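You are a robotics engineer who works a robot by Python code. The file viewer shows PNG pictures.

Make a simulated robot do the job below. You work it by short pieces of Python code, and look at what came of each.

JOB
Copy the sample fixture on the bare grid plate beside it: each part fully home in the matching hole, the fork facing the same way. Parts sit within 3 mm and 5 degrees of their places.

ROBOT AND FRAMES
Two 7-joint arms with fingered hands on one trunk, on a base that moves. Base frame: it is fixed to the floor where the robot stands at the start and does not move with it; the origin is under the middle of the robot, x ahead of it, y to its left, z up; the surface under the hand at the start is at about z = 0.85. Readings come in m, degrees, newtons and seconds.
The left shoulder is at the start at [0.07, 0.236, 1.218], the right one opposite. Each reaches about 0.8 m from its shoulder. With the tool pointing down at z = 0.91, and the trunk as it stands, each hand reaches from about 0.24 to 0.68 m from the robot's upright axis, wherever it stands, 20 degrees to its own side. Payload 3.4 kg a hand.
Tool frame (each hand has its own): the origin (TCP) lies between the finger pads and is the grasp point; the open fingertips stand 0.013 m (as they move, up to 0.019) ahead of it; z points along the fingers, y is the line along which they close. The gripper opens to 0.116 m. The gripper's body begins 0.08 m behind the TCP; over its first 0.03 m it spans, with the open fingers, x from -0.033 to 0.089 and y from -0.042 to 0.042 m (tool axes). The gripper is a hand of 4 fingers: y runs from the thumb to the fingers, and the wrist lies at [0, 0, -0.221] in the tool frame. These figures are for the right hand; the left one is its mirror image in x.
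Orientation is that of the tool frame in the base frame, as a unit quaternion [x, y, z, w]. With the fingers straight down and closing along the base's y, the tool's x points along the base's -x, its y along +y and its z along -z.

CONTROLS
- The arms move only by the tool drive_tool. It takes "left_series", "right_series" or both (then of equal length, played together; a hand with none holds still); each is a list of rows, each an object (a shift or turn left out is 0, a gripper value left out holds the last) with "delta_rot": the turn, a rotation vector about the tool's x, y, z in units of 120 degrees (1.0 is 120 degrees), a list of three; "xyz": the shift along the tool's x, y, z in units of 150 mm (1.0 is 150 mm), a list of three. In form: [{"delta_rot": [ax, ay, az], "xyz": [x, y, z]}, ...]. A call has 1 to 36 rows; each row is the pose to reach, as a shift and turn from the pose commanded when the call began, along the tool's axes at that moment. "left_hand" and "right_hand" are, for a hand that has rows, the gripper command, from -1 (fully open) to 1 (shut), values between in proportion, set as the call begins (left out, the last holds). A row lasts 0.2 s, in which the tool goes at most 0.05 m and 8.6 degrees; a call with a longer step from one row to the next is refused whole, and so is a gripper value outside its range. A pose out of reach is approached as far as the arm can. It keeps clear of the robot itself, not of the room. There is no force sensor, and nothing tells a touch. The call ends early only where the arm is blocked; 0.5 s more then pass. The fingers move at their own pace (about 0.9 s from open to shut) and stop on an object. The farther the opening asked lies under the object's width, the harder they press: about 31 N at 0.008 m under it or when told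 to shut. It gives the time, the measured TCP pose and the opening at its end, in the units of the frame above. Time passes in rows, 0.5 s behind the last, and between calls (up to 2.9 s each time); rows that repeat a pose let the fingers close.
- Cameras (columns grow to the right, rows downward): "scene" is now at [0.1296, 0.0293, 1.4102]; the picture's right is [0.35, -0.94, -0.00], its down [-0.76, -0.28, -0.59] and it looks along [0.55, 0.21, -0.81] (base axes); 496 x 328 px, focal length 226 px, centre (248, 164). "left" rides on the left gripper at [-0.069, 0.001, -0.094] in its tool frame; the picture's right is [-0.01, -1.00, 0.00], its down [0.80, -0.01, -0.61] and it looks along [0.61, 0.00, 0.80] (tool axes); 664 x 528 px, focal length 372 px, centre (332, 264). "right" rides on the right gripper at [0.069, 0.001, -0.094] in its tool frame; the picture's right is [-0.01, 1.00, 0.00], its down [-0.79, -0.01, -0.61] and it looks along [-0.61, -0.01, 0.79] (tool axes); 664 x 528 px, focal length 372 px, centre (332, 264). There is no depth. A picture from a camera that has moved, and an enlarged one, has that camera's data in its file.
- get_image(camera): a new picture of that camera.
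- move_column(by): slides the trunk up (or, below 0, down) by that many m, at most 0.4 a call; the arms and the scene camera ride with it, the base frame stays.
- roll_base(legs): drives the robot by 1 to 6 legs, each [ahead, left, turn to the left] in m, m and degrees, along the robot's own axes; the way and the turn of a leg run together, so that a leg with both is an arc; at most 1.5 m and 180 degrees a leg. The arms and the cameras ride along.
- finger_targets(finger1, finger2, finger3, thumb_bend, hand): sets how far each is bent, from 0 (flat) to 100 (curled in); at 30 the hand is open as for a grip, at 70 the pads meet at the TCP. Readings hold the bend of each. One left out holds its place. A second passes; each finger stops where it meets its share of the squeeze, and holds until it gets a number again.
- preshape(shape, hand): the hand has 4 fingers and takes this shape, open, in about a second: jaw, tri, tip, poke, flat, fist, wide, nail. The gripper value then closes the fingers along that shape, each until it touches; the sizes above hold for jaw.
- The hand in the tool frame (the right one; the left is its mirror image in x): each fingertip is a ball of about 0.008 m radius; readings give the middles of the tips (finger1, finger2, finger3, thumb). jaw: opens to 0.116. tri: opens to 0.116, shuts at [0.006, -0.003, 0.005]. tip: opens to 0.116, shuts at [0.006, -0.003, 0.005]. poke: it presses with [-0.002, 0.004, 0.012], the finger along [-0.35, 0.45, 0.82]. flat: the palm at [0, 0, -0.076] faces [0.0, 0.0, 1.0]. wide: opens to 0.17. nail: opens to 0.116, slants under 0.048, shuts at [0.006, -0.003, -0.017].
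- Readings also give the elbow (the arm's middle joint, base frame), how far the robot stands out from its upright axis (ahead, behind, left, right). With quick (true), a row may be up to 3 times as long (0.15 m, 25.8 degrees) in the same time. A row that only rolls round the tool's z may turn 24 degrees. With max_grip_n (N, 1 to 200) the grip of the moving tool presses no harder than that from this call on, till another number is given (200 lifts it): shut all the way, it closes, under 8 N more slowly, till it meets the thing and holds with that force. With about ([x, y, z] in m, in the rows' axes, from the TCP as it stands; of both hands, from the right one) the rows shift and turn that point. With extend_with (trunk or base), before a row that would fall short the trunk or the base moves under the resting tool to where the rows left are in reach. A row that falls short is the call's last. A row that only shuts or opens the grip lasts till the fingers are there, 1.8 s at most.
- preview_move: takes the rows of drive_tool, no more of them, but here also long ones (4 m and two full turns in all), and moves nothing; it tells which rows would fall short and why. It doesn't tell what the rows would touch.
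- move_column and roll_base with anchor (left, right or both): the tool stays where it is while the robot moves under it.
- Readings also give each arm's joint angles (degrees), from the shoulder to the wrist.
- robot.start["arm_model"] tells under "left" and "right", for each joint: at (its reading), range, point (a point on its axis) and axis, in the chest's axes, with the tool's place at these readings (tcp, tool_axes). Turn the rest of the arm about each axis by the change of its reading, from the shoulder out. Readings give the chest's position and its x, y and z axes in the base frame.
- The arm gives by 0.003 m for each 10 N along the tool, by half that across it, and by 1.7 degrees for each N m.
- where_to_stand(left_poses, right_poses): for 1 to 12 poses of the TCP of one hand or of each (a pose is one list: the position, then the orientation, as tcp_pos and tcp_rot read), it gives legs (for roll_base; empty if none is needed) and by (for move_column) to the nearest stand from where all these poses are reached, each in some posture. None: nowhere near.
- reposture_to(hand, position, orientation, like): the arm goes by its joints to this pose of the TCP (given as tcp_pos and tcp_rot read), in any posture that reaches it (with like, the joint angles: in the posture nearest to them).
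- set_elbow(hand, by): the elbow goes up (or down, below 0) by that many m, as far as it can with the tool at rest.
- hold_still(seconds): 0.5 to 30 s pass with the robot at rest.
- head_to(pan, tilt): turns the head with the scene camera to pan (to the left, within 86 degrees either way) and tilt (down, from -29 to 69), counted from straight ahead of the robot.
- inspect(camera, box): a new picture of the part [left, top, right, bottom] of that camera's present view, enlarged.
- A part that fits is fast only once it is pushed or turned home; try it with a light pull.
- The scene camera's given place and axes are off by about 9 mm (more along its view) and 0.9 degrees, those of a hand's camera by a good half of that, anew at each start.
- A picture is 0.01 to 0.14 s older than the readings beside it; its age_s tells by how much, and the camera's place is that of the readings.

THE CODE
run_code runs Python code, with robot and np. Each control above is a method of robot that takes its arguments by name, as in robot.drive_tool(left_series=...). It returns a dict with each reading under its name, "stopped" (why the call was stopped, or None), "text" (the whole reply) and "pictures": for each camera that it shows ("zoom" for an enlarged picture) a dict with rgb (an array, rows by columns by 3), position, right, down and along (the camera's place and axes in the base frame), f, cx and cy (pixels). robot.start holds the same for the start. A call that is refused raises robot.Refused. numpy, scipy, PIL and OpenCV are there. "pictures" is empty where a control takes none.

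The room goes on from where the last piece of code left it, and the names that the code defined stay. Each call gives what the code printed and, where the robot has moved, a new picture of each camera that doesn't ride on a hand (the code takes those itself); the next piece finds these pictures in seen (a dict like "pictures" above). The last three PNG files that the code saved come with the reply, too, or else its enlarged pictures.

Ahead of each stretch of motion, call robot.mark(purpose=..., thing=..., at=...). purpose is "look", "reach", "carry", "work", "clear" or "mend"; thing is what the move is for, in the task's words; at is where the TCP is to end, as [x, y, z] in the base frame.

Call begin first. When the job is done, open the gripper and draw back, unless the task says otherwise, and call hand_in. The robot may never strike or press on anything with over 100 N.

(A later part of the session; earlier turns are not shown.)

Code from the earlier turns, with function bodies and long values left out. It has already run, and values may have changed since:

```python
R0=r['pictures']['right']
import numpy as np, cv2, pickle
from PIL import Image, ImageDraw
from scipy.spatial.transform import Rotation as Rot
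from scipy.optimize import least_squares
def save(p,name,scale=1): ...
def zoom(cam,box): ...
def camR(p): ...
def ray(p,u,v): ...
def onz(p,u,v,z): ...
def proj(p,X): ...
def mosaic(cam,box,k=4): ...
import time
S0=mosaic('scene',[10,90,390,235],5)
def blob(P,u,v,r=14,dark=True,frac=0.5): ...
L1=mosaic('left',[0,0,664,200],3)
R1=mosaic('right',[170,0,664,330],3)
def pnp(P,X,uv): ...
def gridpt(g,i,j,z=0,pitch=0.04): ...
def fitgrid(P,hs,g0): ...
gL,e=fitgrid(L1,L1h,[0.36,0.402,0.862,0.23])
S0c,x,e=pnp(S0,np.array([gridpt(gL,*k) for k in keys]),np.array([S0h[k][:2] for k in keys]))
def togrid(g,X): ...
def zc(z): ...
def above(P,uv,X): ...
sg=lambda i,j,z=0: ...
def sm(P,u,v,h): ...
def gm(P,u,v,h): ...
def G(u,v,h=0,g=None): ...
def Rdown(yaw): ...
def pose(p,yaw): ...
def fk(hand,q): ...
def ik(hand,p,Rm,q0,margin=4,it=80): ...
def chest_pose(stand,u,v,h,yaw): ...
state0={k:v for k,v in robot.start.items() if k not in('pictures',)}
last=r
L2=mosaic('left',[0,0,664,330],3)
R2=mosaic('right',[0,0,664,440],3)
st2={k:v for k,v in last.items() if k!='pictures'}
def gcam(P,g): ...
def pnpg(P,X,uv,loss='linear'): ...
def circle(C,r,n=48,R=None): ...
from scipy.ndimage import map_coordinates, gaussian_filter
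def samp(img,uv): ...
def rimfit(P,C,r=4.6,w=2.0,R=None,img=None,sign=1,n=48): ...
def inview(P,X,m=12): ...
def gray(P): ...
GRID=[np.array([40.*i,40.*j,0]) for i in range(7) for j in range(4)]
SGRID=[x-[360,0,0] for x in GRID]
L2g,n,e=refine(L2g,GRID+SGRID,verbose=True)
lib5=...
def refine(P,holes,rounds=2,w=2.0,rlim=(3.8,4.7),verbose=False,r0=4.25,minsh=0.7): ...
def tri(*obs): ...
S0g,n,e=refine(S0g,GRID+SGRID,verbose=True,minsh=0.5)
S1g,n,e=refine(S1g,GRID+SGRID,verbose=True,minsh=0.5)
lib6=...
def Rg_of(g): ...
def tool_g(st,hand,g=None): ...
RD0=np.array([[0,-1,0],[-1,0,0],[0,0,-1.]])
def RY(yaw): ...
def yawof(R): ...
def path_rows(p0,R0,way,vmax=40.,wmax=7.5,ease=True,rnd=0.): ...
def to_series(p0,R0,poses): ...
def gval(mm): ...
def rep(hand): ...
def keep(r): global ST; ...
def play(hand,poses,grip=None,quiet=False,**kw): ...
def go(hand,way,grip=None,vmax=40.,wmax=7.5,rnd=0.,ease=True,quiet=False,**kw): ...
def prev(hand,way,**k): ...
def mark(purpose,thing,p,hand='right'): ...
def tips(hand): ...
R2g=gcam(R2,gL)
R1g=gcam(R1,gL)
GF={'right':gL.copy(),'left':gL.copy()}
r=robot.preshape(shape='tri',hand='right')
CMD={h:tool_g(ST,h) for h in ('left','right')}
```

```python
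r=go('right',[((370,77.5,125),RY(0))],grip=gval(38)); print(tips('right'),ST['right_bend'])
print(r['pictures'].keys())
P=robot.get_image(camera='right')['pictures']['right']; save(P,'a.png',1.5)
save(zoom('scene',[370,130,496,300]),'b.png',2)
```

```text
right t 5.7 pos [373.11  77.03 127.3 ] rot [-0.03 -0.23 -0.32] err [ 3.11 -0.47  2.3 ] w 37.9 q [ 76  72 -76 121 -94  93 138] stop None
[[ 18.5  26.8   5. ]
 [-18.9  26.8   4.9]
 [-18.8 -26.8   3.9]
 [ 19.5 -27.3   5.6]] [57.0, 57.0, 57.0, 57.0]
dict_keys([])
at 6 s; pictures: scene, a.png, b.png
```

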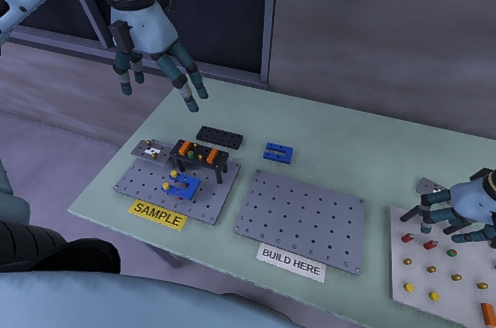

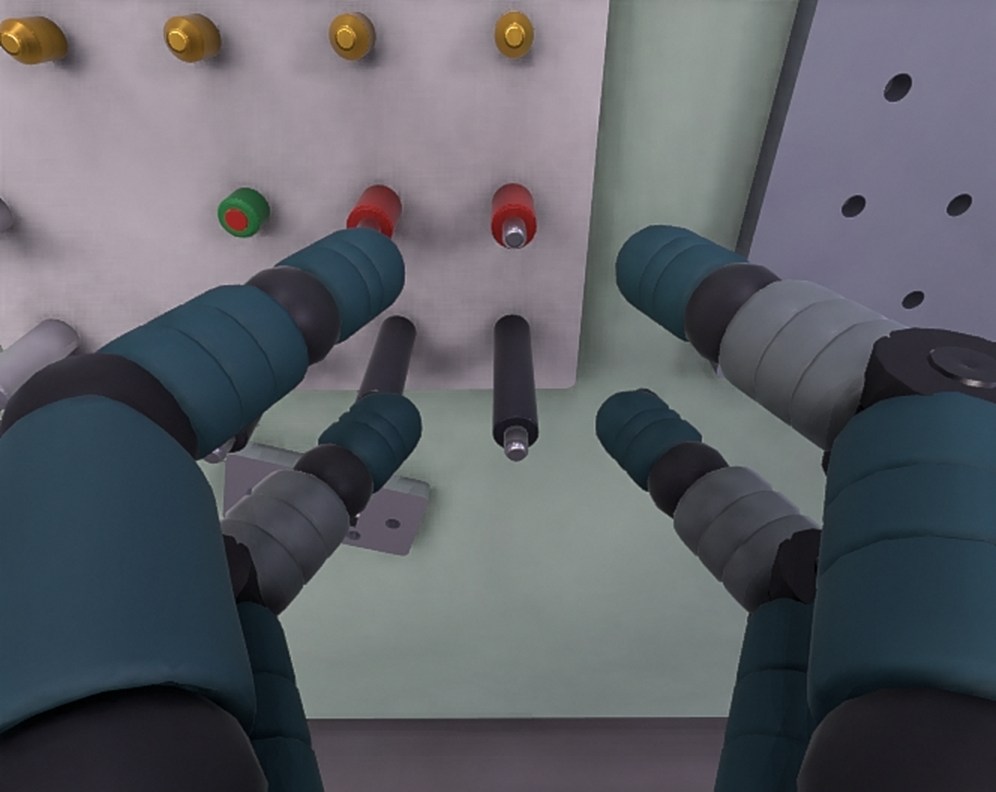

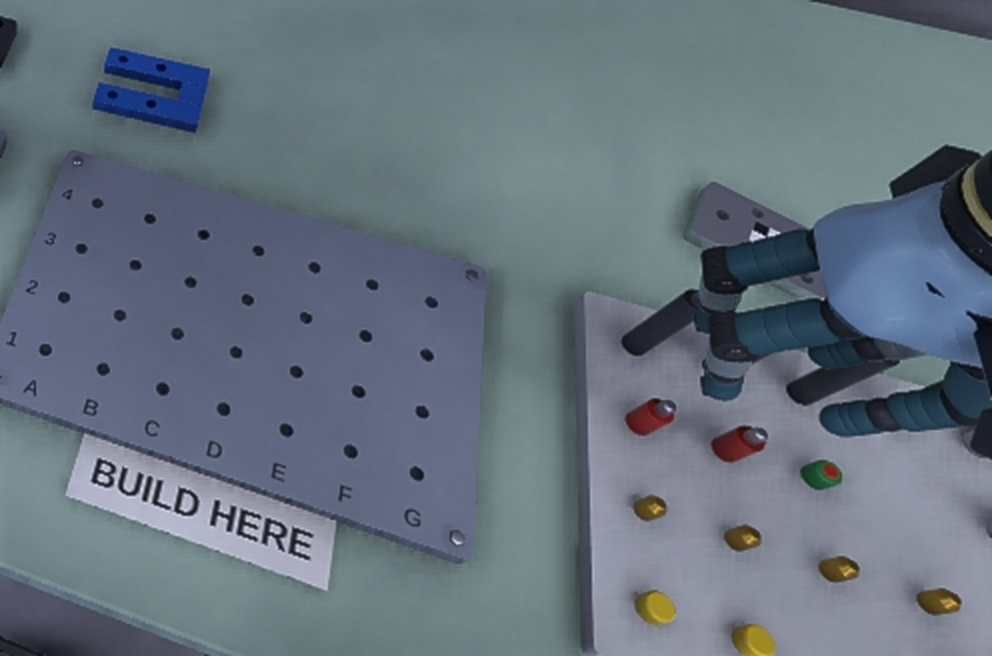

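```python
st3=ST; R3=mosaic('right',[0,0,664,528],2); save(R3,'a.png')
r=robot.get_image(camera='right'); print([k for k in r.keys()]); print(r['text'][:600])
def toolcam(P,st,hand):
    p=np.array(st[hand+'_tcp_pos']); R=Rot.from_quat(st[hand+'_tcp_rot']).as_matrix()
    return R.T@(np.array(P['position'])-p)*1000, R.T@camR(P)
print(toolcam(R3,ST,'right')); print(toolcam(R1,state0,'right'))
for i in range(3):
    P=robot.get_image(camera='right')['pictures']['right']; print(P['position'],P['along'])
```

```text
['stopped', 'text', 'taken', 'pictures']
taken
(array([ 69.6564,   0.5961, -94.973 ]), array([[-0.0085, -0.7958, -0.6055],
       [ 1.    , -0.0066, -0.0055],
       [ 0.0004, -0.6056,  0.7958]]))
(array([ 69.0867,   2.238 , -95.462 ]), array([[-0.0097, -0.7942, -0.6076],
       [ 1.    , -0.007 , -0.0069],
       [ 0.0013, -0.6076,  0.7942]]))
[0.4366 0.0322 1.0821] [ 0.5929  0.1216 -0.796 ]
[0.4366 0.0322 1.0821] [ 0.5929  0.1216 -0.796 ]
[0.4366 0.0322 1.0821] [ 0.5929  0.1216 -0.796 ]
at 6 s; pictures: a.png
```

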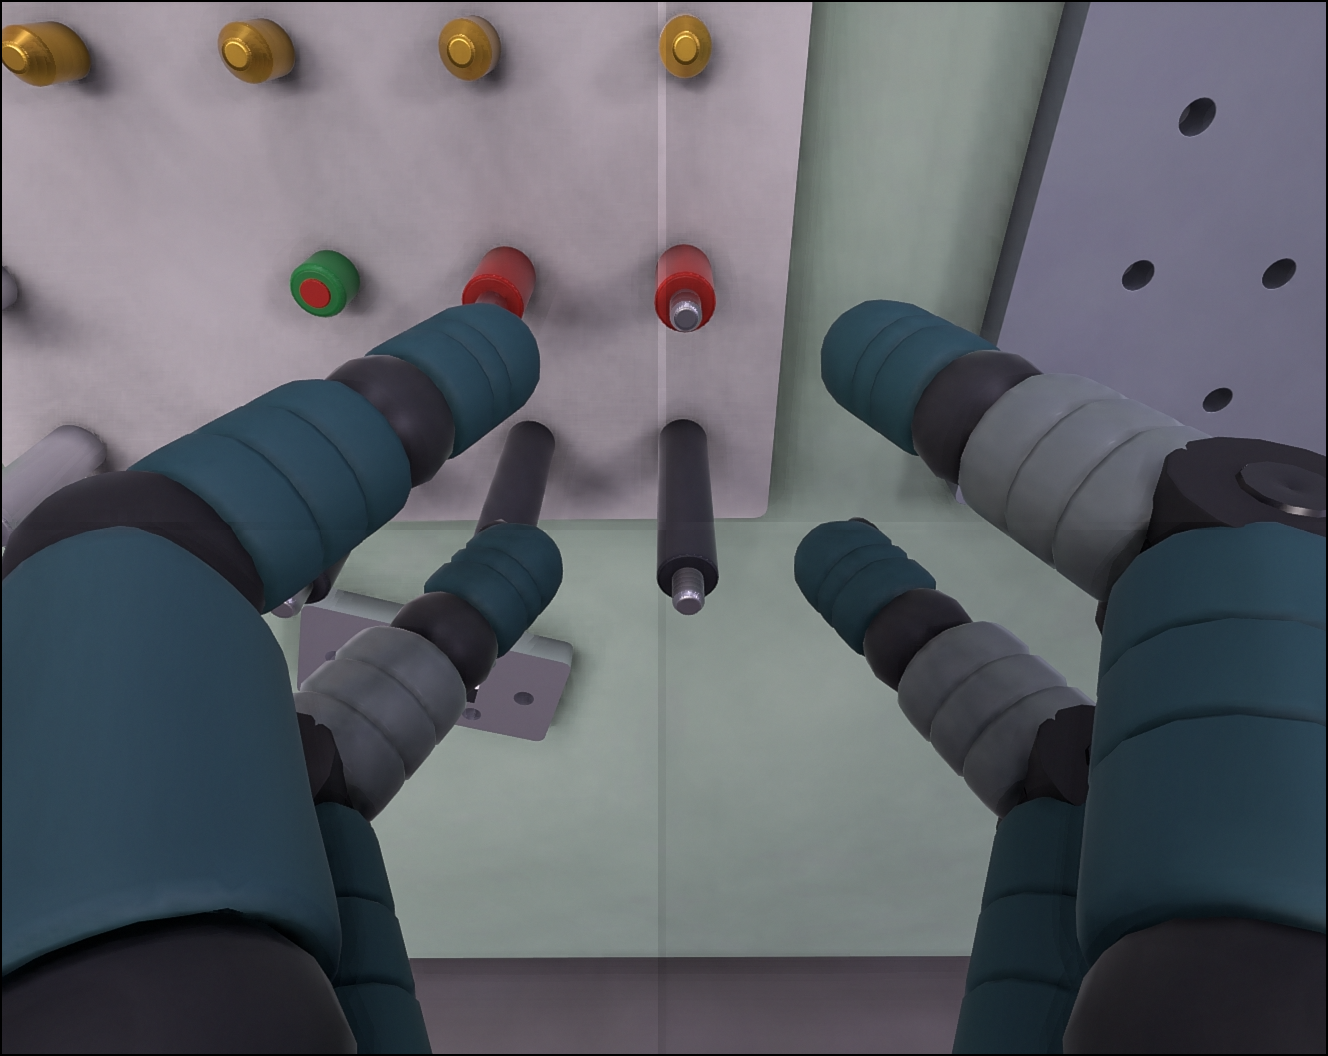

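```python
R3t=mosaic('right',[170,130,510,350],4); 
def ctool(P,x=np.zeros(6),hand='right'):
    "picture P with its camera in tool coordinates (mm), nominal + correction x"
    p0,R0=NOM[hand]; Q=dict(P); Q['position']=p0+x[:3]; R=Rot.from_rotvec(np.radians(x[3:])).as_matrix()@R0; Q['right'],Q['down'],Q['along']=R.T; return Q
a=[toolcam(P,s,'right') for P,s in [(R1,state0),(R0,state0),(R3,st3)]]
NOM={'right':(np.array([69.3,1.0,-94.4]),Rot.from_matrix([x[1] for x in a]).mean().as_matrix())}
a=[toolcam(P,s,'left') for P,s in [(L1,state0),(L2,st2),(L2,st3)]]; print([x[0] for x in a])
NOM['left']=(np.array([-69.3,1.0,-94.4]),Rot.from_matrix([x[1] for x in a]).mean().as_matrix())
print(NOM)
def sph_outline(P,C,r,n=72):
    o=np.array(P['position']); d=C-o; D=np.linalg.norm(d); d=d/D
    e1=np.cross(d,P['down']); e1/=np.linalg.norm(e1); e2=np.cross(d,e1)
    return circle(o+d*(D-r*r/D),r*np.sqrt(1-(r/D)**2),n,np.stack([e1,e2,d],1))
def draw(P,curves,name,scale=1,col=(255,255,0),crop=None):
    im=Image.fromarray(P['rgb'])
    if scale!=1: im=im.resize((int(im.width*scale),int(im.height*scale)),Image.LANCZOS)
    d=ImageDraw.Draw(im)
    for c in curves:
        cc=col
        if isinstance(c,tuple): c,cc=c
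        for u,v in proj(P,c)*scale: d.ellipse([u-1.2,v-1.2,u+0.2,v+0.2],fill=cc)
    if crop: im=im.crop([int(x*scale) for x in crop])
    im.save(name)
Q=ctool(R3t); T57=np.array([[19,26.9,5],[-19,26.9,5],[-19,-26.9,5],[19,-26.9,5.]])
draw(Q,[sph_outline(Q,c,8) for c in T57],'a.png')
```

```text
[array([-70.3097,  -1.3408, -93.9408]), array([-70.3832,  -1.2797, -92.9068]), array([-70.957 ,   2.9194, -90.6795])]
{'right': (array([ 69.3,   1. , -94.4]), array([[-0.0093, -0.7947, -0.6069],
       [ 1.    , -0.0068, -0.0064],
       [ 0.001 , -0.6069,  0.7948]])), 'left': (array([-69.3,   1. , -94.4]), array([[-0.0076,  0.795 ,  0.6066],
       [-1.    , -0.005 , -0.006 ],
       [-0.0018, -0.6066,  0.795 ]]))}
at 6 s; pictures: a.png
```

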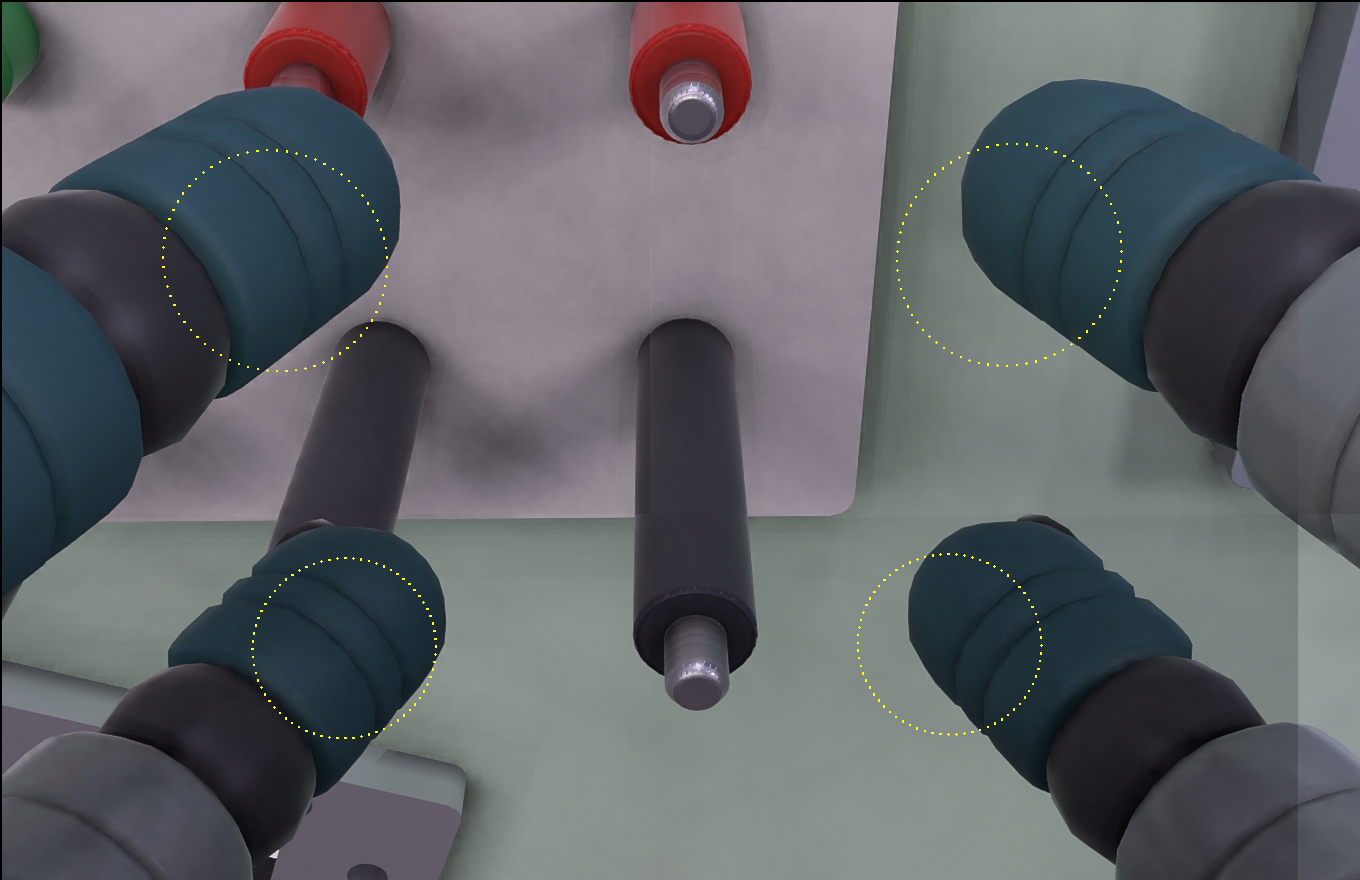

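```python
sil=[(R3t,(19,-26.9,5),[(250,86),(290,86),(320,92),(363,118),(394,163),(400,205),(398,238),(380,270)]),
(R3t,(19,26.9,5),[(1130,84),(1080,79),(1040,88),(995,113),(968,150),(962,190),(968,238),(990,275)]),
(R3t,(-19,-26.9,5),[(340,527),(393,531),(422,555),(441,587),(446,620),(438,655)]),
(R3t,(-19,26.9,5),[(1000,522),(965,526),(938,541),(916,570),(909,600),(912,635)]),
(R2,(19,-66,5),[(287,456),(330,466),(375,502),(388,530),(394,565),(220,473),(180,505)]),
(R2,(19,66,5),[(1752,443),(1710,452),(1665,485),(1645,520),(1644,560),(1800,452)]),
(R2,(-19,-66,5),[(428,787),(465,794),(490,815),(503,845),(504,870),(390,793)]),
(R2,(-19,66,5),[(1607,777),(1570,785),(1545,806),(1533,835),(1531,860),(1645,784)])]
def silres(x,r):
    out=[]
    for P,c,pts in sil:
        Q=ctool(P,x); o=Q['position']
        for uv in pts: out.append(np.linalg.norm(np.cross(ray(Q,*uv),np.array(c)-o))-r)
    return np.array(out)
s=least_squares(lambda x:silres(x[:6],x[6]),[0,0,0,0,0,0,8]); print(s.x,np.std(s.fun))
s=least_squares(lambda x:silres(x[:6],8),[0,0,0,0,0,0]); print(s.x,np.std(s.fun))
# PnP of the right pictures
R3g=gcam(R3,gL)
X=[(240,40,0),(240,80,0),(200,80,0),(200,120,0),(370,77.5,35),(470,77.5,15),(370,22.5,18),(420,22.5,18),(470,22.5,18),(520,22.5,18),(370,132.5,80)]
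U=[(1197,116),(1138,274),(1279,273),(1217,399),(686,317),(314,294),(685,48),(460,52),(236,53),(13,55),(689,604)]
R3g,e,res=pnpg(R3g,X,U); print(e,res.round(1).tolist()); print(R3g['position'],gcam(R3,gL)['position'],np.degrees(Rot.from_matrix(camR(R3g)@camR(gcam(R3,gL)).T).as_rotvec()))
X=[(370,77.5,35),(420,77.5,35),(470,77.5,15),(370,22.5,18),(420,22.5,18),(470,22.5,18),(520,22.5,18),(370,132.5,80),(420,132.5,80),(470,132.5,80),(520,132.5,80),(570,132.5,55),(570,77.5,55)]
U=[(1079,389),(878,433),(675,450),(1069,137),(854,190),(648,243),(454,292),(1137,662),(931,701),(736,737),(549,773),(378,754),(318,589)]
R1g,e,res=pnpg(gcam(R1,gL),X,U); print(e,res.round(1).tolist()); print(R1g['position'],gcam(R1,gL)['position'],np.degrees(Rot.from_matrix(camR(R1g)@camR(gcam(R1,gL)).T).as_rotvec()))
```

```text
[-5.5078 -3.7599  5.4812 -0.5    -0.9772 -0.2476  7.721 ] 0.22952290444560222
[-5.3044 -3.5296  6.1804 -0.4103 -1.1077 -0.201 ] 0.2648550863126623
0.6113096312874684 [[-0.1, 0.1], [-0.2, 0.4], [-0.4, -0.2], [0.2, 0.1], [-0.2, 0.1], [0.3, -1.1], [0.7, -0.6], [0.3, -1.5], [-0.0, 0.5], [-0.2, 1.5], [-0.5, 0.7]]
[374.3514   7.6186 213.3402] [371.7465   7.4213 222.297 ] [-0.0226  0.1649  0.1496]
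0.5232488712097854 [[0.2, -0.3], [-0.3, 0.5], [0.5, -0.9], [-0.7, -0.6], [-1.0, 0.7], [0.5, -0.6], [0.1, -0.6], [-0.2, 0.6], [0.4, 0.2], [-0.2, 1.0], [0.2, 0.1], [0.1, 0.2], [0.6, -0.4]]
[495.68   -44.0558 322.2073] [491.8563 -43.1645 330.797 ] [-0.0956  0.0495 -0.0942]
at 6 s; pictures: none, as the robot has not moved
```

```python
lib7=r'''
def read_tool(P,hand):
    "tool pose (base, m) that the picture's given camera pose implies"
    p0,R0=NOM[hand]; R=camR(P)@R0.T; return np.array(P['position'])-R@p0/1000,R
def heye(hand,x=None):
    x=HE[hand] if x is None else x; p0,R0=NOM[hand]
    return p0+x[:3],Rot.from_rotvec(np.radians(x[3:6])).as_matrix()@R0
def cam_from_tool(P,p,R,hand):
    pc,Rc=heye(hand); Q=dict(P); Q['position']=p+R@pc; Q['right'],Q['down'],Q['along']=(R@Rc).T; return Q
def tool_from_cam(Q,hand):
    pc,Rc=heye(hand); R=camR(Q)@Rc.T; return np.array(Q['position'])-R@pc,R
def guess(P,hand):
    p,R=read_tool(P,hand); g=GF[hand]; Rg=Rg_of(g)
    return cam_from_tool(P,Rg.T@(p-g[:3])*1000,Rg.T@R,hand)
def intool(P,hand): return cam_from_tool(P,np.zeros(3),np.eye(3),hand)
def addobs(hand,P,Q,w=1.0,posw=1.0):
    OBS[hand].append(dict(read=read_tool(P,hand),pos=np.array(Q['position']),R=camR(Q),w=w,posw=posw))
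def calib(hand,show=True):
    def res(y):
        x=y[:6]; g=np.array([y[6]/1000,y[7]/1000,y[8]/1000,np.radians(y[9])]); Rg=Rg_of(g); pc,Rc=heye(hand,x); out=[]
        for o in OBS[hand]:
            p,R=o['read']; p=Rg.T@(p-g[:3])*1000; R=Rg.T@R
            out+=list((p+R@pc-o['pos'])/0.8*o['w']*o['posw']); dr=np.degrees(Rot.from_matrix(R@Rc@o['R'].T).as_rotvec())/0.15*o['w']
            dr[2]*=o['posw']; out+=list(dr)
        for P,c,pts in SIL[hand]:
            Q=dict(P); Q['right'],Q['down'],Q['along']=Rc.T
            for uv in pts: out.append((np.linalg.norm(np.cross(ray(Q,*uv),np.array(c)-pc))-y[10])/0.7)
        out+=list(x[:3]/6)+list(x[3:]/0.6)+[(y[10]-8)/0.3]
        return np.array(out)
    g=GF[hand]; s=least_squares(res,np.concatenate([HE[hand],g[:3]*1000,[np.degrees(g[3]),8]]))
    if show:
        print('HE',s.x[:6].round(2),'grid',s.x[6:].round(2),'sd',np.sqrt(np.diag(np.linalg.inv(s.jac.T@s.jac))).round(2))
        n=len(OBS[hand]); print((s.fun[:6*n].reshape(n,6)*[.8,.8,.8,.15,.15,.15]).round(2))
    return s.x[:6],np.array([s.x[6]/1000,s.x[7]/1000,s.x[8]/1000,np.radians(s.x[9])])
def regrid(hand,gnew):
    "change the hand's grid pose, keeping the commanded pose where it is in the base frame"
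    g=GF[hand]; p,R=CMD[hand]; pb=g[:3]+Rg_of(g)@p/1000; Rb=Rg_of(g)@R
    GF[hand]=gnew; CMD[hand]=(Rg_of(gnew).T@(pb-gnew[:3])*1000,Rg_of(gnew).T@Rb)
'''
open('lib.py','a').write(lib7); exec(lib7)
HE={'right':np.array([-5.4,-3.6,5.5,0,0,0.]),'left':np.zeros(6)}; OBS={'right':[],'left':[]}; SIL={'right':[({k:P[k] for k in ('f','cx','cy')},c,p) for P,c,p in sil],'left':[]}
X=[(40*i,120,0) for i in range(6,-1,-1)]+[(370,132.5,80),(13.9,223.3,0),(12.1,263.2,0)]
U=[(790,106),(953,103),(1115,100),(1279,96),(1442,92),(1607,88),(1772,84),(84,242),(1583,494),(1552,612)]
R2g,e,res=pnpg(gcam(R2,gL),X,U); print(e,res.round(1).tolist())
addobs('right',R1,R1g,1,0.0); addobs('right',R2,R2g,0.6); addobs('right',R3,R3g)
x,g=calib('right'); HE['right']=x; regrid('right',g); print(CMD['right'][0],yawof(CMD['right'][1]), tool_from_cam(R3g,'right')[0],yawof(tool_from_cam(R3g,'right')[1]))
Q=intool(R3,'right')
def onx(Q,u,v,x):
    d=ray(Q,u,v); o=Q['position']; return o+d*(x-o[0])/d[0]
for n,uv,x in [('DIP f1',(985,415),19),('PIP f1 cap',(1300,488),30),('DIP f2',(915,638),-19),('PIP f2',(1100,765),-19),('DIP th',(385,422),19),('PIP th',(130,600),19)]: print(n,onx(Q,*uv,x).round(1))
Q=intool(R2,'right')
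for n,uv,x in [('DIP f1',(1820,640),19),('DIP f2',(1630,960),-19),('PIP f2',(1720,1200),-19)]: print(n,onx(Q,*uv,x).round(1))
```

```text
1.050607926508527 [[0.1, -0.3], [-0.9, -0.5], [-0.2, -0.7], [-0.9, -0.0], [0.1, 0.7], [-0.4, 1.4], [-0.1, 2.1], [-0.3, -0.0], [2.2, -1.9], [1.1, -1.6]]
HE [-7.02 -2.72  4.43 -0.1  -0.03 -0.04] grid [355.52 394.57 864.27  12.54   7.78] sd [0.27 0.31 0.43 0.09 0.1  0.16 1.25 0.88 0.81 0.19 0.14]
[[ 0.    0.   -0.    0.15  0.04  0.  ]
 [ 0.45  0.27 -0.09 -0.24  0.05 -0.05]
 [-0.27 -0.16  0.05  0.05 -0.07  0.06]]
[369.3695  70.5233 120.5352] [0.     0.     0.1757] [373.002   69.6258 123.1786] [-0.176  -0.1268 -0.1598]
DIP f1 [ 19.   36.1 -11.7]
PIP f1 cap [ 30.   46.3 -43.3]
DIP f2 [-19.   35.3 -11.3]
PIP f2 [-19.   52.7 -33.6]
DIP th [ 19.  -35.1 -12.2]
PIP th [ 19.  -47.9 -43. ]
DIP f1 [ 19.   61.2 -14.9]
DIP f2 [-19.   60.8 -12. ]
PIP f2 [-19.   56.  -38.5]
at 6 s; pictures: none, as the robot has not moved
```

```python
lib8=r'''
def finger_pts(x,sg,yt):
    f=np.clip((yt-27)/39,-0.6,1)
    tip=np.array([yt,5.]); dip=np.array([yt+9-14*f,-11.5-2.5*f]); pip=np.array([52+4*f,-35-4*f]); mcp=np.array([28,-85.])
    out=[]
    for a,b,r0,r1,n in [(tip,dip,8,9,5),(dip,pip,9.5,11.5,7),(pip,mcp,12.5,13,9)]:
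        for t in np.linspace(0,1,n): q=a+t*(b-a); out.append([x,sg*q[0],q[1],r0+t*(r1-r0)])
    return out
def hand_pts(hand,yn,yf):
    m=1 if hand=='right' else -1; o=[]
    for sg in(1,-1): o+=finger_pts(19*m,sg,yn)+finger_pts(-19*m,sg,yf)
    for x in(-23,0,23):
        for y in(-32,-10,10,32): o.append([x,y,-86,10])
    for x in(50,65,79):
        for y in(-12,12): o.append([x*m,y,-90,10])
    return np.array(o)
def sdist(ob,X):
    if ob[0]=='c':
        _,u,v,r,h0,h1=ob; dr=np.hypot(X[:,0]-u,X[:,1]-v)-r
    else:
        _,u0,u1,v0,v1,h0,h1=ob; a=np.maximum(u0-X[:,0],X[:,0]-u1); b=np.maximum(v0-X[:,1],X[:,1]-v1)
        dr=np.hypot(np.maximum(a,0),np.maximum(b,0))+np.minimum(np.maximum(a,b),0)
    dz=X[:,2]-h1   # everything is taken to reach down to the table
    return np.hypot(np.maximum(dr,0),np.maximum(dz,0))+np.minimum(np.maximum(dr,dz),0)
KIND=dict(k=(8,70,10),s=(8,45,10),r=(8,25,10),g=(8,15,0),b=(6,18,0),y=(8,12,0))
def shapes(name,at):
    u,v,h=at
    if name=='fork': return [('b',u-46,u+40,v-30,v+30,h,h+12)]
    if name=='gray': return [('b',u-55,u+55,v-28,v+28,h,h+12)]
    if name=='black': return [('b',u-75,u+75,v-30,v+30,h,h+12)]
    if name[0]=='o': return [('b',u-6.5,u+6.5,v-20,v+20,h,h+14)]
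    r,H,pg=KIND[name[0]]; o=[('c',u,v,r,h,h+H)]
    if pg: o.append(('c',u,v,4,h+H,h+H+pg))
    return o
def clear(W,p,R,ys,skip=(),hand='right'):
    best=(1e9,None)
    for yn,yf in ys:
        Hh=hand_pts(hand,yn,yf); X=Hh[:,:3]@R.T+p
        for n,at in W.items():
            if n in skip: continue
            for ob in shapes(n,at):
                d=(sdist(ob,X)-Hh[:,3]).min()
                if d<best[0]: best=(d,n)
    return best
PINCH=np.array([19.,0,5.])
def tcp_for(pt,R): return np.array(pt,float)-R@PINCH
'''
open('lib.py','a').write(lib8); exec(lib8)
TRAY=dict(k1=(370,132.5,0),k2=(420,132.5,0),k3=(470,132.5,0),k4=(520,132.5,0),s1=(570,132.5,0),s2=(570,77.5,0),r1=(370,77.5,0),r2=(420,77.5,0),g=(470,77.5,0),b1=(370,22.5,0),b2=(420,22.5,0),b3=(470,22.5,0),b4=(520,22.5,0),y1=(370,-32.5,0),y2=(420,-32.5,0),o1=(520,-32.5,0),o2=(570,-32.5,0))
GH=dict(k=55,s=33,r=17,g=10.5,b=10,y=9.5,o=10)
def simulate(order,yaws=range(-30,211,15)):
    W=dict(TRAY); print('yaw       ',' '.join('%4d'%y for y in yaws))
    for n,dst in order:
        if n in('fork','gray','black'): W[n]=dst; continue
        rr=6.5 if n[0]=='o' else KIND[n[0]][0]
        for lab,at in(('pick',W[n]),('put ',dst)):
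            row=[clear(W,tcp_for(np.array(at)+[0,0,GH[n[0]]],RY(y)),RY(y),[(rr+14,rr+14),(rr+8,8)],skip=(n,))[0] for y in yaws]
            print('%-3s %s  '%(n,lab),' '.join('%4.0f'%min(x,99) for x in row))
        W[n]=dst
order=[('r1',(160,40,0)),('r2',(160,0,0)),('fork',(160,20,25)),('y1',(128,40,37)),('y2',(128,0,37)),('s2',(0,80,0)),('s1',(80,80,0)),('k1',(120,120,0)),('k2',(120,80,0)),('k3',(240,120,0)),('k4',(240,80,0)),('gray',(40,80,45)),('b1',(20,98,57)),('b2',(60,62,57)),('black',(180,100,70)),('b3',(165,115,82)),('g',(165,85,82)),('b4',(195,85,82)),('o1',(140,100,82)),('o2',(220,100,82))]
simulate(order)
```

```text
yaw         -30  -15    0   15   30   45   60   75   90  105  120  135  150  165  180  195  210
r1  pick     -8   -1   -4   -9   -8  -17  -10   -6  -17   -6    7    0   -3    1   -1    1   -3
r1  put      99   99   99   99   99   99   99   99   99   99   99   99   99   99   99   99   99
r2  pick     -8   -9   -4   -9   -8  -17  -10   -6  -17   -6    6    0   -3    1    5    1   -3
r2  put     -12  -14   -8  -14  -12   -7    3   -3   -8   -3    4   12   18   23   27   23   18
y1  pick     -5    1    5    1   -5   -4    5   10    8   10   17   20   14    9    7    9    5
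y1  put       2    2    2    2    2    2    2    2    2    2    2    2    2    2    2    2    2
y2  pick     -5    1    5    1   -5   -4    5   10    8   10   17   22   26   33   42   33   26
y2  put     -10  -10   -8  -10  -10   -5    2    1   -1    1    2    2    2    2    2    2    2
s2  pick     -7   -8   -3   -1   -7  -11   -1    5   -7   -5    6    3    9   21   23   29   30
s2  put      59   63   65   73   83   95   92   93   93   94   83   73   66   63   59   53   53
s1  pick      6   -7  -16   -7   -6  -15  -12   -6   -2   -6  -12  -15   -6   -7  -16   -7    6
s1  put       8   14   18   20   10    9   15   22   26   19   12    7    8    5   -4   -8   -3
k1  pick     -1    0   -6    0    9   18   26   32   36   32   26   18    9    0   -6    0   -1
k1  put      40   35   29   23   18   16   18   12    3    0    5    8    5    0    3   12   18
k2  pick     -1    0   -6    0    9   18   26   32   36   32   26   18    9    0   -6    0   -1
k2  put     -12  -15   -8  -15  -12   -7   -8   -8  -11   -8   -8   -1   -2   -2   -2   -2   -2
k3  pick     -1    0   -6    0    9   18   26   32   36   32   26   18    9    0   -6    0   -1
k3  put      63   56   53   49   42   43   48   49   41   35   33   36   39   36   33   35   41
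k4  pick     68   63   59   55   53   52   52   46   40   38   39   41   40   38   39   44   51
k4  put     -12  -15   -8  -15  -12   -7    1   -5  -11   -5    3   11   12   12   17   23   18
b1  pick      5    8    5    8   14   21   29   34   38   34   29   21   14    8    5    8    5
b1  put       2    2    2    2    2    2    2    2    2    2    2    2    2    2    2    2    2
b2  pick      5    8    5    8   14   21   25   30   38   34   29   21   14    8    5    8    5
b2  put       0    2   -2   -7   -1    2    0   -4   -4    2    2    2    2    2    2    2    2
b3  pick     -6   -1    3   -1   -6   -3    6   11    9   11   17   17   14    8    5    2    5
b3  put       2    2    2    2    2    2    2    2    2    2    2    2    2    2    2    2    2
g   pick     26   34   42   51   58   61   56   48   39   31   24   23   23   14   11   14   20
g   put      -2   -5   -3   -5   -2    2    1   -6   -9   -6    1    2    2    2    2    2    2
b4  pick     17   22   28   24   19   12    6    2    2    2    6   -4  -12  -12   -6  -12  -12
b4  put      -1   -6   -9  -12  -11   -5  -11  -12   -5   -7   -4   -0   -1   -6   -9   -6   -1
o1  pick     -4    5    7    8   10   15   22   29   35   29   22   15   10    8    7    5   -4
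o1  put      -9   -7   -1   -6   -8   -7   -0    2    2    2   -2   -8   -9   -7   -1   -6   -8
o2  pick     99   99   99   99   99   99   99   99   99   99   99   99   99   99   99   99   99
o2  put       2    2    1   -6   -8   -7   -1   -4   -1   -4   -2   -4   -2    2    1   -6   -8
at 6 s; pictures: none, as the robot has not moved
```

```python
lib9=r'''
def RT(yaw,tilt):
    "yaw about the vertical; tilt about the pinch line, wrist leaning to the camera's side (right hand)"
    return RY(yaw)@Rot.from_euler('y',-tilt,degrees=True).as_matrix()
def to_chest(hand,p,R):
    g=GF[hand]; Rg=Rg_of(g); pb=g[:3]+Rg@np.array(p,float)/1000; C=np.array(ST['chest axes'])
    return C@(pb-np.array(ST['chest position'])),C@Rg@R
def reach(hand,p,R,q0=None):
    a,b=to_chest(hand,p,R); return ik(hand,a,b,ST[hand+'_joint angles'] if q0 is None else q0,margin=5)
'''
open('lib.py','a').write(lib9); exec(lib9)
print(RT(0,25)@np.array([-38,0,0]), RT(0,25)@np.array([0,0,-221]))
GH=dict(k=62,s=38,r=19,g=10.5,b=10,y=9.5,o=10)
def simulate(order,tilts=(15,25),yaws=range(-30,136,15)):
    W=dict(TRAY); print('yaw          ',' '.join('%4d'%y for y in yaws))
    for n,dst in order:
        if n in('fork','gray','black'): W[n]=dst; continue
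        rr=20 if n[0]=='o' else KIND[n[0]][0]
        for lab,at in(('pick',W[n]),('put ',dst)):
          for t in tilts:
            row=[]
            for y in yaws:
                R=RT(y,t); p=tcp_for(np.array(at)+[0,0,GH[n[0]]],R)
                sk=[n]+([m for m in('fork','gray','black') if m in W and abs(W[m][2]+12-at[2])<1 ] if lab!='pick' else [])
                c=clear(W,p,R,[(rr+13,rr+13),(rr+8,8)],skip=sk)[0]
                ok=reach('right',p,R)[1]<1e-3 and reach('right',p+[0,0,50],R)[1]<1e-3
                row.append('%3.0f%s'%(min(c,99),' ' if ok else '*'))
            print('%-3s %s %2d   '%(n,lab,t),' '.join(row))
        W[n]=dst
order=[('r1',(160,0,0)),('r2',(160,40,0)),('fork',(160,20,25)),('y1',(128,0,37)),('y2',(128,40,37)),('k1',(120,80,0)),('k2',(120,120,0)),('k3',(240,80,0)),('k4',(240,120,0)),('s1',(80,80,0)),('s2',(0,80,0)),('gray',(40,80,45)),('b1',(60,62,57)),('b2',(20,98,57)),('black',(180,100,70)),('g',(165,85,82)),('b3',(195,85,82)),('b4',(165,115,82)),('o1',(220,100,82)),('o2',(140,100,82))]
simulate(order)
```

```text
[ 0.     34.4397 16.0595] [  0.     -93.3986 200.294 ]
yaw            -30  -15    0   15   30   45   60   75   90  105  120  135
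r1  pick 15     -4    1    1   -3   -4  -10  -18   -8  -10  -16   -6    4 
r1  pick 25     -1    4    2   -2   -1   -4  -12  -13   -4  -18  -15   -7 
r1  put  15     99*  99*  99*  99   99   99   99   99   99   99   99   99 
r1  put  25     99*  99*  99*  99*  99*  99*  99*  99   99   99   99   99 
r2  pick 15     -4   -3    4   -3   -4  -10  -18   -8  -10  -16   -6    3 
r2  pick 25     -1    4    6    4   -1   -4  -12  -13   -4  -18  -15   -7 
r2  put  15     16*  22*  27   22   16    9    2   -6   -5    1    3   -5 
r2  put  25     13*  21*  27   21   13    6   -2   -8   -4    2    4   -4 
y1  pick 15     -1*   4*   6*   4*  -1*   3*  10*  13*   8    8   12   17 
y1  pick 25      4*   8*   7*   6*   4*   7*  13*  15    8    6    9   15 
y1  put  15     10*   7*   5*   7   10   14   18   22   26   22   18   14 
y1  put  25     10*   7*   5*   7   10*  14*  18   21   25   22   18   14 
y2  pick 15     -1*   4*   6*   4*  -1*   3*  10   13    8    8   12   20 
y2  pick 25      4*   8*  10*   8*   4*   7*  13   15    8    6    9   16 
y2  put  15     10*   7*   5*   7   10   11    4   -0   -1    2    7   -0 
y2  put  25     10*   7*   5*   7   10    9    3   -1   -1    3    8    6 
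k1  pick 15      3    8    0   -1    6   15   23   30   36   30   23   15 
k1  pick 25      5    9    2   -3    1   11   20   28   34   28   20   11 
k1  put  15     19*  23*  27   29   25   21   16   13   10   10   11   14 
k1  put  25     19*  23*  27   29   25   21   16   13   10   10   11   14 
k2  pick 15      3    8    0   -1    6   15   23   30   36   30   23   15 
k2  pick 25      5    9    2   -3    1   11   20   28   34   28   20   11 
k2  put  15     15*  22*  27   22   15    8    1   -7   -7    0    2   -6 
k2  put  25     13*  20*  27   20   13    6   -3  -10   -4    2    2   -5 
k3  pick 15      3    8    0   -1    6   15   23   30   36   30   23   15 
k3  pick 25      5    9    2   -3    1   11   20   28   35   28   20   11 
k3  put  15     44*  40*  35   32   30   31   32   32   28   28   29   29 
k3  put  25     44*  40*  35   32   30   31   32   36   34   35   36   36 
k4  pick 15     19   18   16   17   20   25   31   36   40   36   31   25 
k4  pick 25     22   19   16   16   18   23   30   36   38   33   30   23 
k4  put  15     15*  22   27   22   15    8    1   -7   -7    0    2   -6 
k4  put  25     13*  20   27   20   13    6   -3  -10   -4    2    2   -5 
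s1  pick 15     27   34   41   34   27   19    9    3    4   12    5   -1 
s1  pick 25     24   32   39   32   24   14    5    1    5   14    8    4 
s1  put  15     -7*  -2* -12  -15   -5   -6  -11   -1   12   17   11    5 
s1  put  25    -11*  -3*  -8  -18   -9   -3  -13   -8    3   12    8    2 
s2  pick 15     62   56   50   45   42   41   43   41   35   32   33   36 
s2  pick 25     59   54   47   42   40   41   43   45   40   38   39   42 
s2  put  15     22*  26*  21   19   25   35   47   39   39   39   42   35 
s2  put  25     27*  28*  22   17   19   28   39   21   21   21   24   28 
b1  pick 15      9   10    6    5   10   17   25   32   38   32   25   17 
b1  pick 25     12*  12*   6*   3*   6*  13   21   29   36   29   21   13 
b1  put  15      9*  12*  10*   7    5    5    6    8   12   15   19   20 
b1  put  25     13*  14*  10*   7    5    5    6    8   12   15   19   20 
b2  pick 15      9*  10    6    5   10   17   22   25   32   32   25   17 
b2  pick 25     12*  12*   6*   3*   6   13   20   21   27   29   21   13 
b2  put  15      8*  11*  10    7    5    5    6    8   12   13    8    8 
b2  put  25      6*   8*  10    7    5    5    6    8   12   10    6    8 
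g   pick 15     22   27   36   36   29   20   13    8    9   14   11    3 
g   pick 25     19   22   30   34   25   17    9    7    9   15   14    7 
g   put  15     21*  18*  16   16   17   18   14   15   15   15   14   15 
g   put  25     21*  17*  16   16   19   22   21   21   21   21   21   21 
b3  pick 15      9   10    6    5   10   17   25   32   31   23   17   16 
b3  pick 25     12*  12    6    3    6   13   21   29   28   20   15   13 
b3  put  15     -3*  -7*  -8   -5    0    1   -2   -3   -3   -3   -2    1 
b3  put  25     -4*  -7*  -8   -4    1    4    3    3    3    3    3    4 
b4  pick 15     16   18   25   22   16   10    4    2    2    3    8    0 
b4  pick 25     14   15   21   21   14    8    2    1    1    4    9    5 
b4  put  15      0*   5*  12   13    8    3   -3   -7   -8   -5    0    0 
b4  put  25     -1*   2*   9   12    7    1   -4   -7   -8   -4   -1    0 
o1  pick 15     -2    1   -0    0    3    8   17   26   35   26   17    8 
o1  pick 25      4*   1*  -1   -0    2    6   14   23   32   23   14    6 
o1  put  15      4*   5*   0   -7  -13   -7   -3   -1   -1   -5   -5   -5 
o1  put  25      4*   5*  -1   -8  -13   -7    0    5    2    0    1    0 
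o2  pick 15     99   99   99   99   99   99   99   99   99   99   99   99 
o2  pick 25     99   99   99   99   99   99   99   99   99   99   99   99 
o2  put  15    -13*  -9*  -1   -6  -13   -8   -1    7   12    5   -2   -9 
o2  put  25    -13*  -9*  -2   -6  -13   -9   -2    6   11    4   -3   -9
at 6 s; pictures: none, as the robot has not moved
```

```python
lib10=r'''
from scipy.spatial import ConvexHull
PEG=10.
def pieces(kind,bottom=False):
    "convex pieces as lists of (radius,height) from the part's base"
    def post(H): return [[(7.5,0),(8,0.5),(8,H-0.5),(7.5,H)],[(4,H),(4,H+PEG-1),(3,H+PEG)]]
    o=PROF[kind] if kind in PROF else post(KIND[kind][1])
    if bottom: o=o+[[(3,-PEG),(4,-PEG+1),(4,0)]]
    return o
PROF={'b':[[(6,0),(6,14),(3,18)]],'y':[[(7.5,0),(8,0.5),(8,11),(7,12)]],'g':[[(7.5,0),(8,0.5),(8,14),(7,15)]]}
def contour(P,piece,b,R,step=0.8):
    "points (part frame) on the outline of a convex piece, with outward normals in the picture"
    L=np.concatenate([circle([0,0,s],r,72) for r,s in piece]); uv=proj(P,L@R.T+b); hv=ConvexHull(uv).vertices
    pts=[];ns=[];acc=0
    for i,j in zip(hv,np.roll(hv,-1)):
        d=np.linalg.norm(L[j]-L[i]); e=uv[j]-uv[i]; n=np.array([e[1],-e[0]])/max(np.linalg.norm(e),1e-9)
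        while acc<d: pts.append(L[i]+(L[j]-L[i])*acc/d); ns.append(n); acc+=step
        acc-=d
    return np.array(pts),np.array(ns)
def hidden_sph(o,X,S,pad=1.0):
    d=X-o; D=np.linalg.norm(d,axis=1); d=d/D[:,None]; c=S[:,:3]-o; t=d@c.T
    dist2=(c**2).sum(1)[None]-t**2
    return ((dist2<(S[:,3]+pad)[None]**2)&(t<D[:,None]+3)).any(1)
def hidden_piece(o,X,piece,b,R):
    oo=R.T@(o-b); XX=(X-b)@R; d=oo-XX; d/=np.linalg.norm(d,axis=1)[:,None]
    ts=np.arange(0.6,110,0.6); Y=XX[:,None]+d[:,None]*ts[None,:,None]
    rr=np.interp(Y[...,2],[s for r,s in piece],[r for r,s in piece],left=-1,right=-1)
    return (np.hypot(Y[...,0],Y[...,1])<rr-0.15).any(1)
def colour(P): return np.stack([gaussian_filter(np.sqrt(P['rgb'][...,c].astype(np.float32)+10)*16,0.9) for c in range(3)],-1)
def edges(img,uv,n,w):
    ts=np.linspace(-w,w,max(9,int(2*w/0.5)+1)); I=samp(img,uv[:,None]+n[:,None]*ts[None,:,None])
    gr=np.linalg.norm(np.gradient(I,axis=1),axis=2)/(ts[1]-ts[0]); sc=gr*np.exp(-0.5*(ts/(w*1.1))**2)
    k=np.clip(sc.argmax(1),1,len(ts)-2); ar=np.arange(len(uv)); a,b,c=gr[ar,k-1],gr[ar,k],gr[ar,k+1]; den=a-2*b+c
    off=np.clip(np.where(den<-1e-9,0.5*(a-c)/np.where(den==0,1,den),0),-1,1)
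    return ts[k]+off*(ts[1]-ts[0]),b
def fitparts(P,parts,sig,S=None,ws=(2.5,1.5,0.8,0.5,0.4),pivot=None,others=(),img=None,x0=None,minG=1.5):
    "parts: (pieces,base,R) moved together by x=(shift mm, turn deg about pivot); sig: prior sd for each (0: fixed)"
    img=colour(P) if img is None else img; o=np.array(P['position']); sig=np.array(sig,float); fr=sig>0
    pivot=np.array(parts[0][1] if pivot is None else pivot,float); x=np.zeros(6) if x0 is None else np.array(x0,float); h,w_=img.shape[:2]
    def T(x):
        R=Rot.from_rotvec(np.radians(x[3:])).as_matrix(); return R,pivot+x[:3]-R@pivot
    for w in ws:
        Rx,tx=T(x); X0=[];N=[]
        cur=[(pc,Rx@np.array(b,float)+tx,Rx@R) for pcs,b,R in parts for pc in pcs]
        oth=[(pc,np.array(b,float),R) for pcs,b,R in others for pc in pcs]
        for i,(pc,b,R) in enumerate(cur):
            L,n=contour(P,pc,b,R); X=L@R.T+b; uv=proj(P,X); ok=(uv[:,0]>8)&(uv[:,0]<w_-8)&(uv[:,1]>8)&(uv[:,1]<h-8)
            if S is not None: ok&=~hidden_sph(o,X,S)
            for j,q in enumerate(cur+oth):
                if j!=i and ok.any(): ok[ok]&=~hidden_piece(o,X[ok],*q)
            X0.append((X[ok]-tx)@Rx); N.append(n[ok])
        X0=np.concatenate(X0);N=np.concatenate(N); X=X0@Rx.T+tx; uv=proj(P,X)
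        ppm=P['f']/np.mean((X-o)@P['along']); off,gm=edges(img,uv,N,w*ppm); ok=gm>minG
        tgt=uv+N*off[:,None]; wt=np.clip(gm/6,0.2,1)
        def res(y):
            xx=x.copy(); xx[fr]=y; R,t=T(xx); r=((proj(P,X0@R.T+t)-tgt)*N).sum(1)/ppm
            return r,xx
        fs=max(0.12,w/4)
        def cost(y):
            r,xx=res(y); r=r[ok]/fs
            return np.concatenate([np.sign(r)*np.sqrt(np.log1p(r*r))*wt[ok]*fs/0.25,xx[fr]/sig[fr]])
        s=least_squares(cost,x[fr]); r,x=res(s.x)
    R,t=T(x); sd=np.zeros(6); sd[fr]=np.sqrt(np.diag(np.linalg.inv(s.jac.T@s.jac)))
    return dict(x=x,sd=sd,R=R,t=t,pts=X0@R.T+t,good=ok&(np.abs(r)<0.2),med=float(np.median(np.abs(r[ok]))),share=float(np.mean(ok&(np.abs(r)<0.2))))
def draw(P,curves,name,scale=1,col=(255,255,0),crop=None):
    im=Image.fromarray(P['rgb'])
    if scale!=1: im=im.resize((int(im.width*scale),int(im.height*scale)),Image.LANCZOS)
    d=ImageDraw.Draw(im)
    for c in curves:
        cc=col
        if isinstance(c,tuple): c,cc=c
        if len(c)==0: continue
        for u,v in proj(P,c)*scale: d.ellipse([u-1.5,v-1.5,u+0.5,v+0.5],fill=cc)
    if crop is not None: im=im.crop([int(x*scale) for x in crop])
    if name: im.save(name)
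    return im
def fitdraw(f): return [(f['pts'][f['good']],(0,255,0)),(f['pts'][~f['good']],(255,0,255))]
def handS(hand,p,R):
    t=tips(hand); yn=(t[0,1]-t[3,1])/2; yf=(t[1,1]-t[2,1])/2; Hh=hand_pts(hand,yn,yf)[:84]
    return np.concatenate([Hh[:,:3]@R.T+p,Hh[:,3:]],1)
def shifted(Q,f):
    "the camera that sees the unmoved parts as Q sees the moved ones"
    N=dict(Q); N['position']=f['R'].T@(np.array(Q['position'])-f['t']); N['right'],N['down'],N['along']=(f['R'].T@camR(Q)).T; return N
def part(n,at=None,bottom=False): return (pieces(n[0],bottom),np.array(W[n] if at is None else at,float),np.eye(3))
'''
open('lib.py','a').write(lib10); exec(lib10)
W=dict(TRAY)
Q=guess(R3,'right'); p,R=tool_from_cam(Q,'right'); S=handS('right',p,R); img=colour(Q)
cur=[]
for n in ['k1','r1','g','b1','b2','b3']:
    t=time.time(); f=fitparts(Q,[part(n)],[3,3,0,0,0,0],S,img=img); print(n,f['x'][:3],f['sd'][:3],round(f['med'],3),round(f['share'],2),round(time.time()-t,2)); cur+=fitdraw(f)
draw(Q,cur,'a.png',2,crop=(180,0,800,640))
```

```text
k1 [-0.2507  0.7183  0.    ] [0.0253 0.0669 0.    ] 0.134 0.75 0.11
r1 [-0.1881  0.4661  0.    ] [0.0314 0.0539 0.    ] 0.104 0.85 0.07
g [0.1222 1.3786 0.    ] [0.1082 0.0722 0.    ] 0.151 0.56 0.07
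b1 [-0.2727  0.7788  0.    ] [0.0468 0.0871 0.    ] 0.077 0.59 0.07
b2 [-0.0297  0.51    0.    ] [0.0858 0.0479 0.    ] 0.144 0.64 0.07
b3 [-0.2443  0.4782  0.    ] [0.0818 0.0447 0.    ] 0.138 0.6 0.06
at 6 s; pictures: a.png
```

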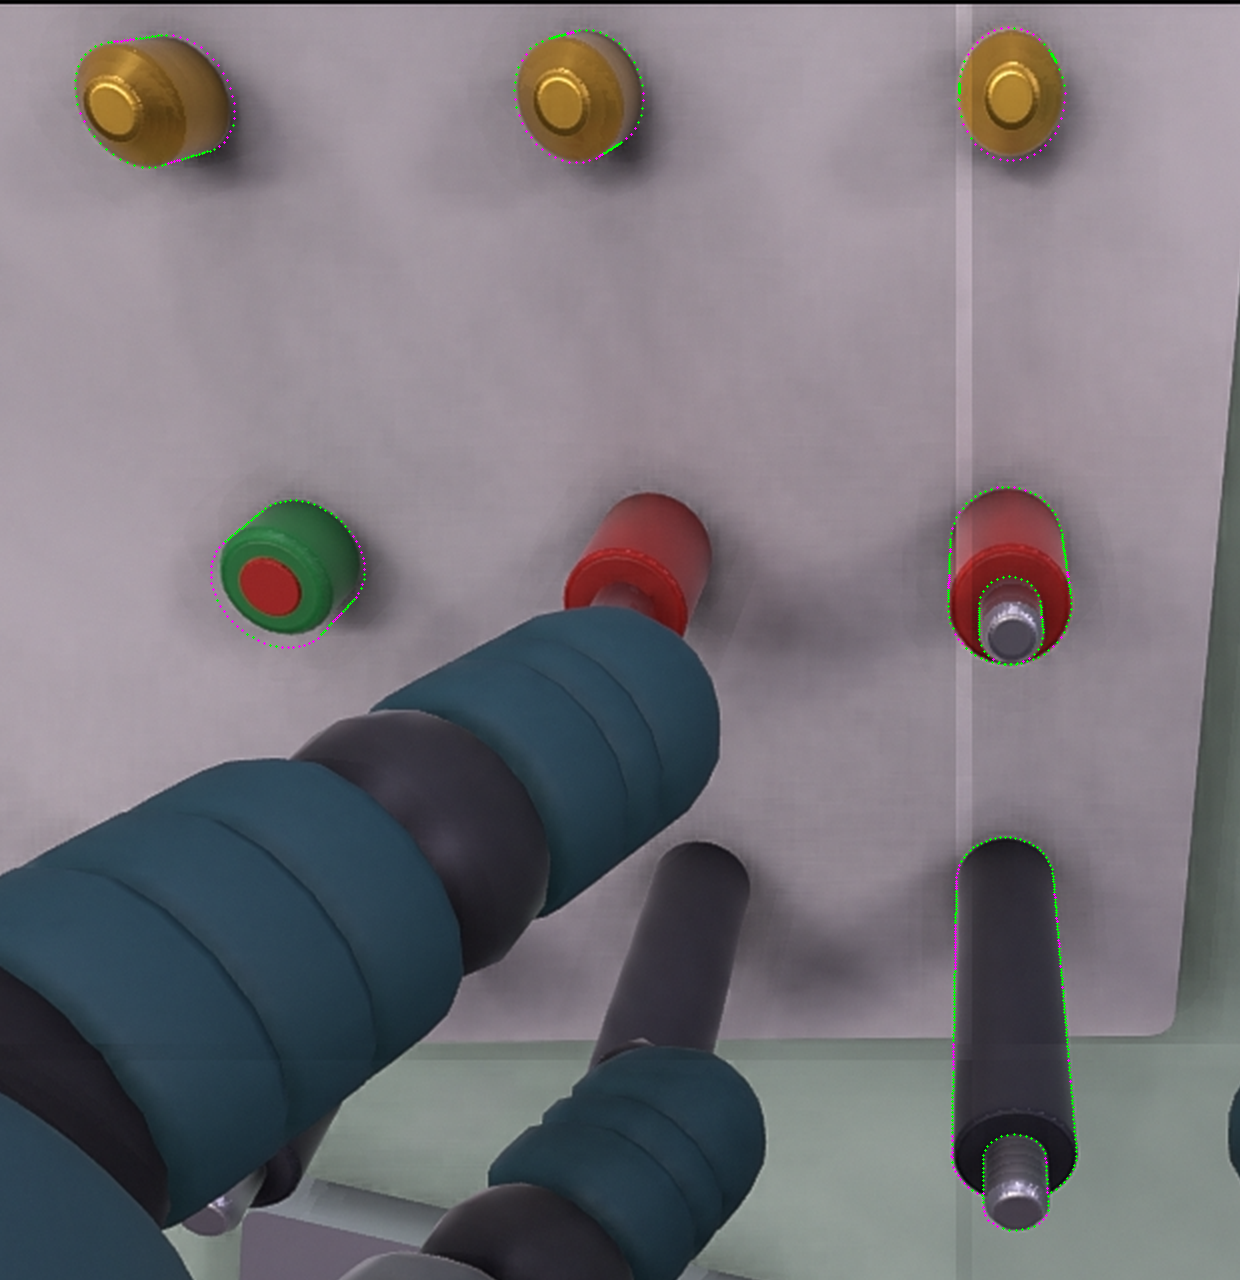

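```python
PROF['g']=[[(6.6,0),(7,0.4),(7,14),(6,15)]]
p,R=tool_from_cam(R3g,'right'); CMD['right']=((p+tool_g(st3,'right')[0])/2*0+p,Rot.from_matrix([R,tool_g(st3,'right')[1],CMD['right'][1]]).mean().as_matrix())
Rk=RT(40,15)
mark('reach','black post',tcp_for((370,132.5,60),Rk))
r=go('right',[(tcp_for((370,132.5,102),Rk),Rk)],grip=gval(30))
def snap(hand,name=None,k=2):
    P=mosaic(hand,[0,0,664,528],k)
    if name: save(P,name)
    return P
R4=snap('right','a.png'); st4=ST; print(tips('right'))
```

```text
right t 7.7 pos [357.71 145.98 109.83] rot [14.51  5.25 40.19] err [-1.32  0.41 -1.91] w 30.2 q [ 72  70 -75 112 -96  76  90] stop None
[[ 18.6  23.1   5.2]
 [-18.7  23.4   5.6]
 [-19.7 -22.9   4.3]
 [ 19.5 -22.9   3.9]]
at 8 s; pictures: scene, a.png
```

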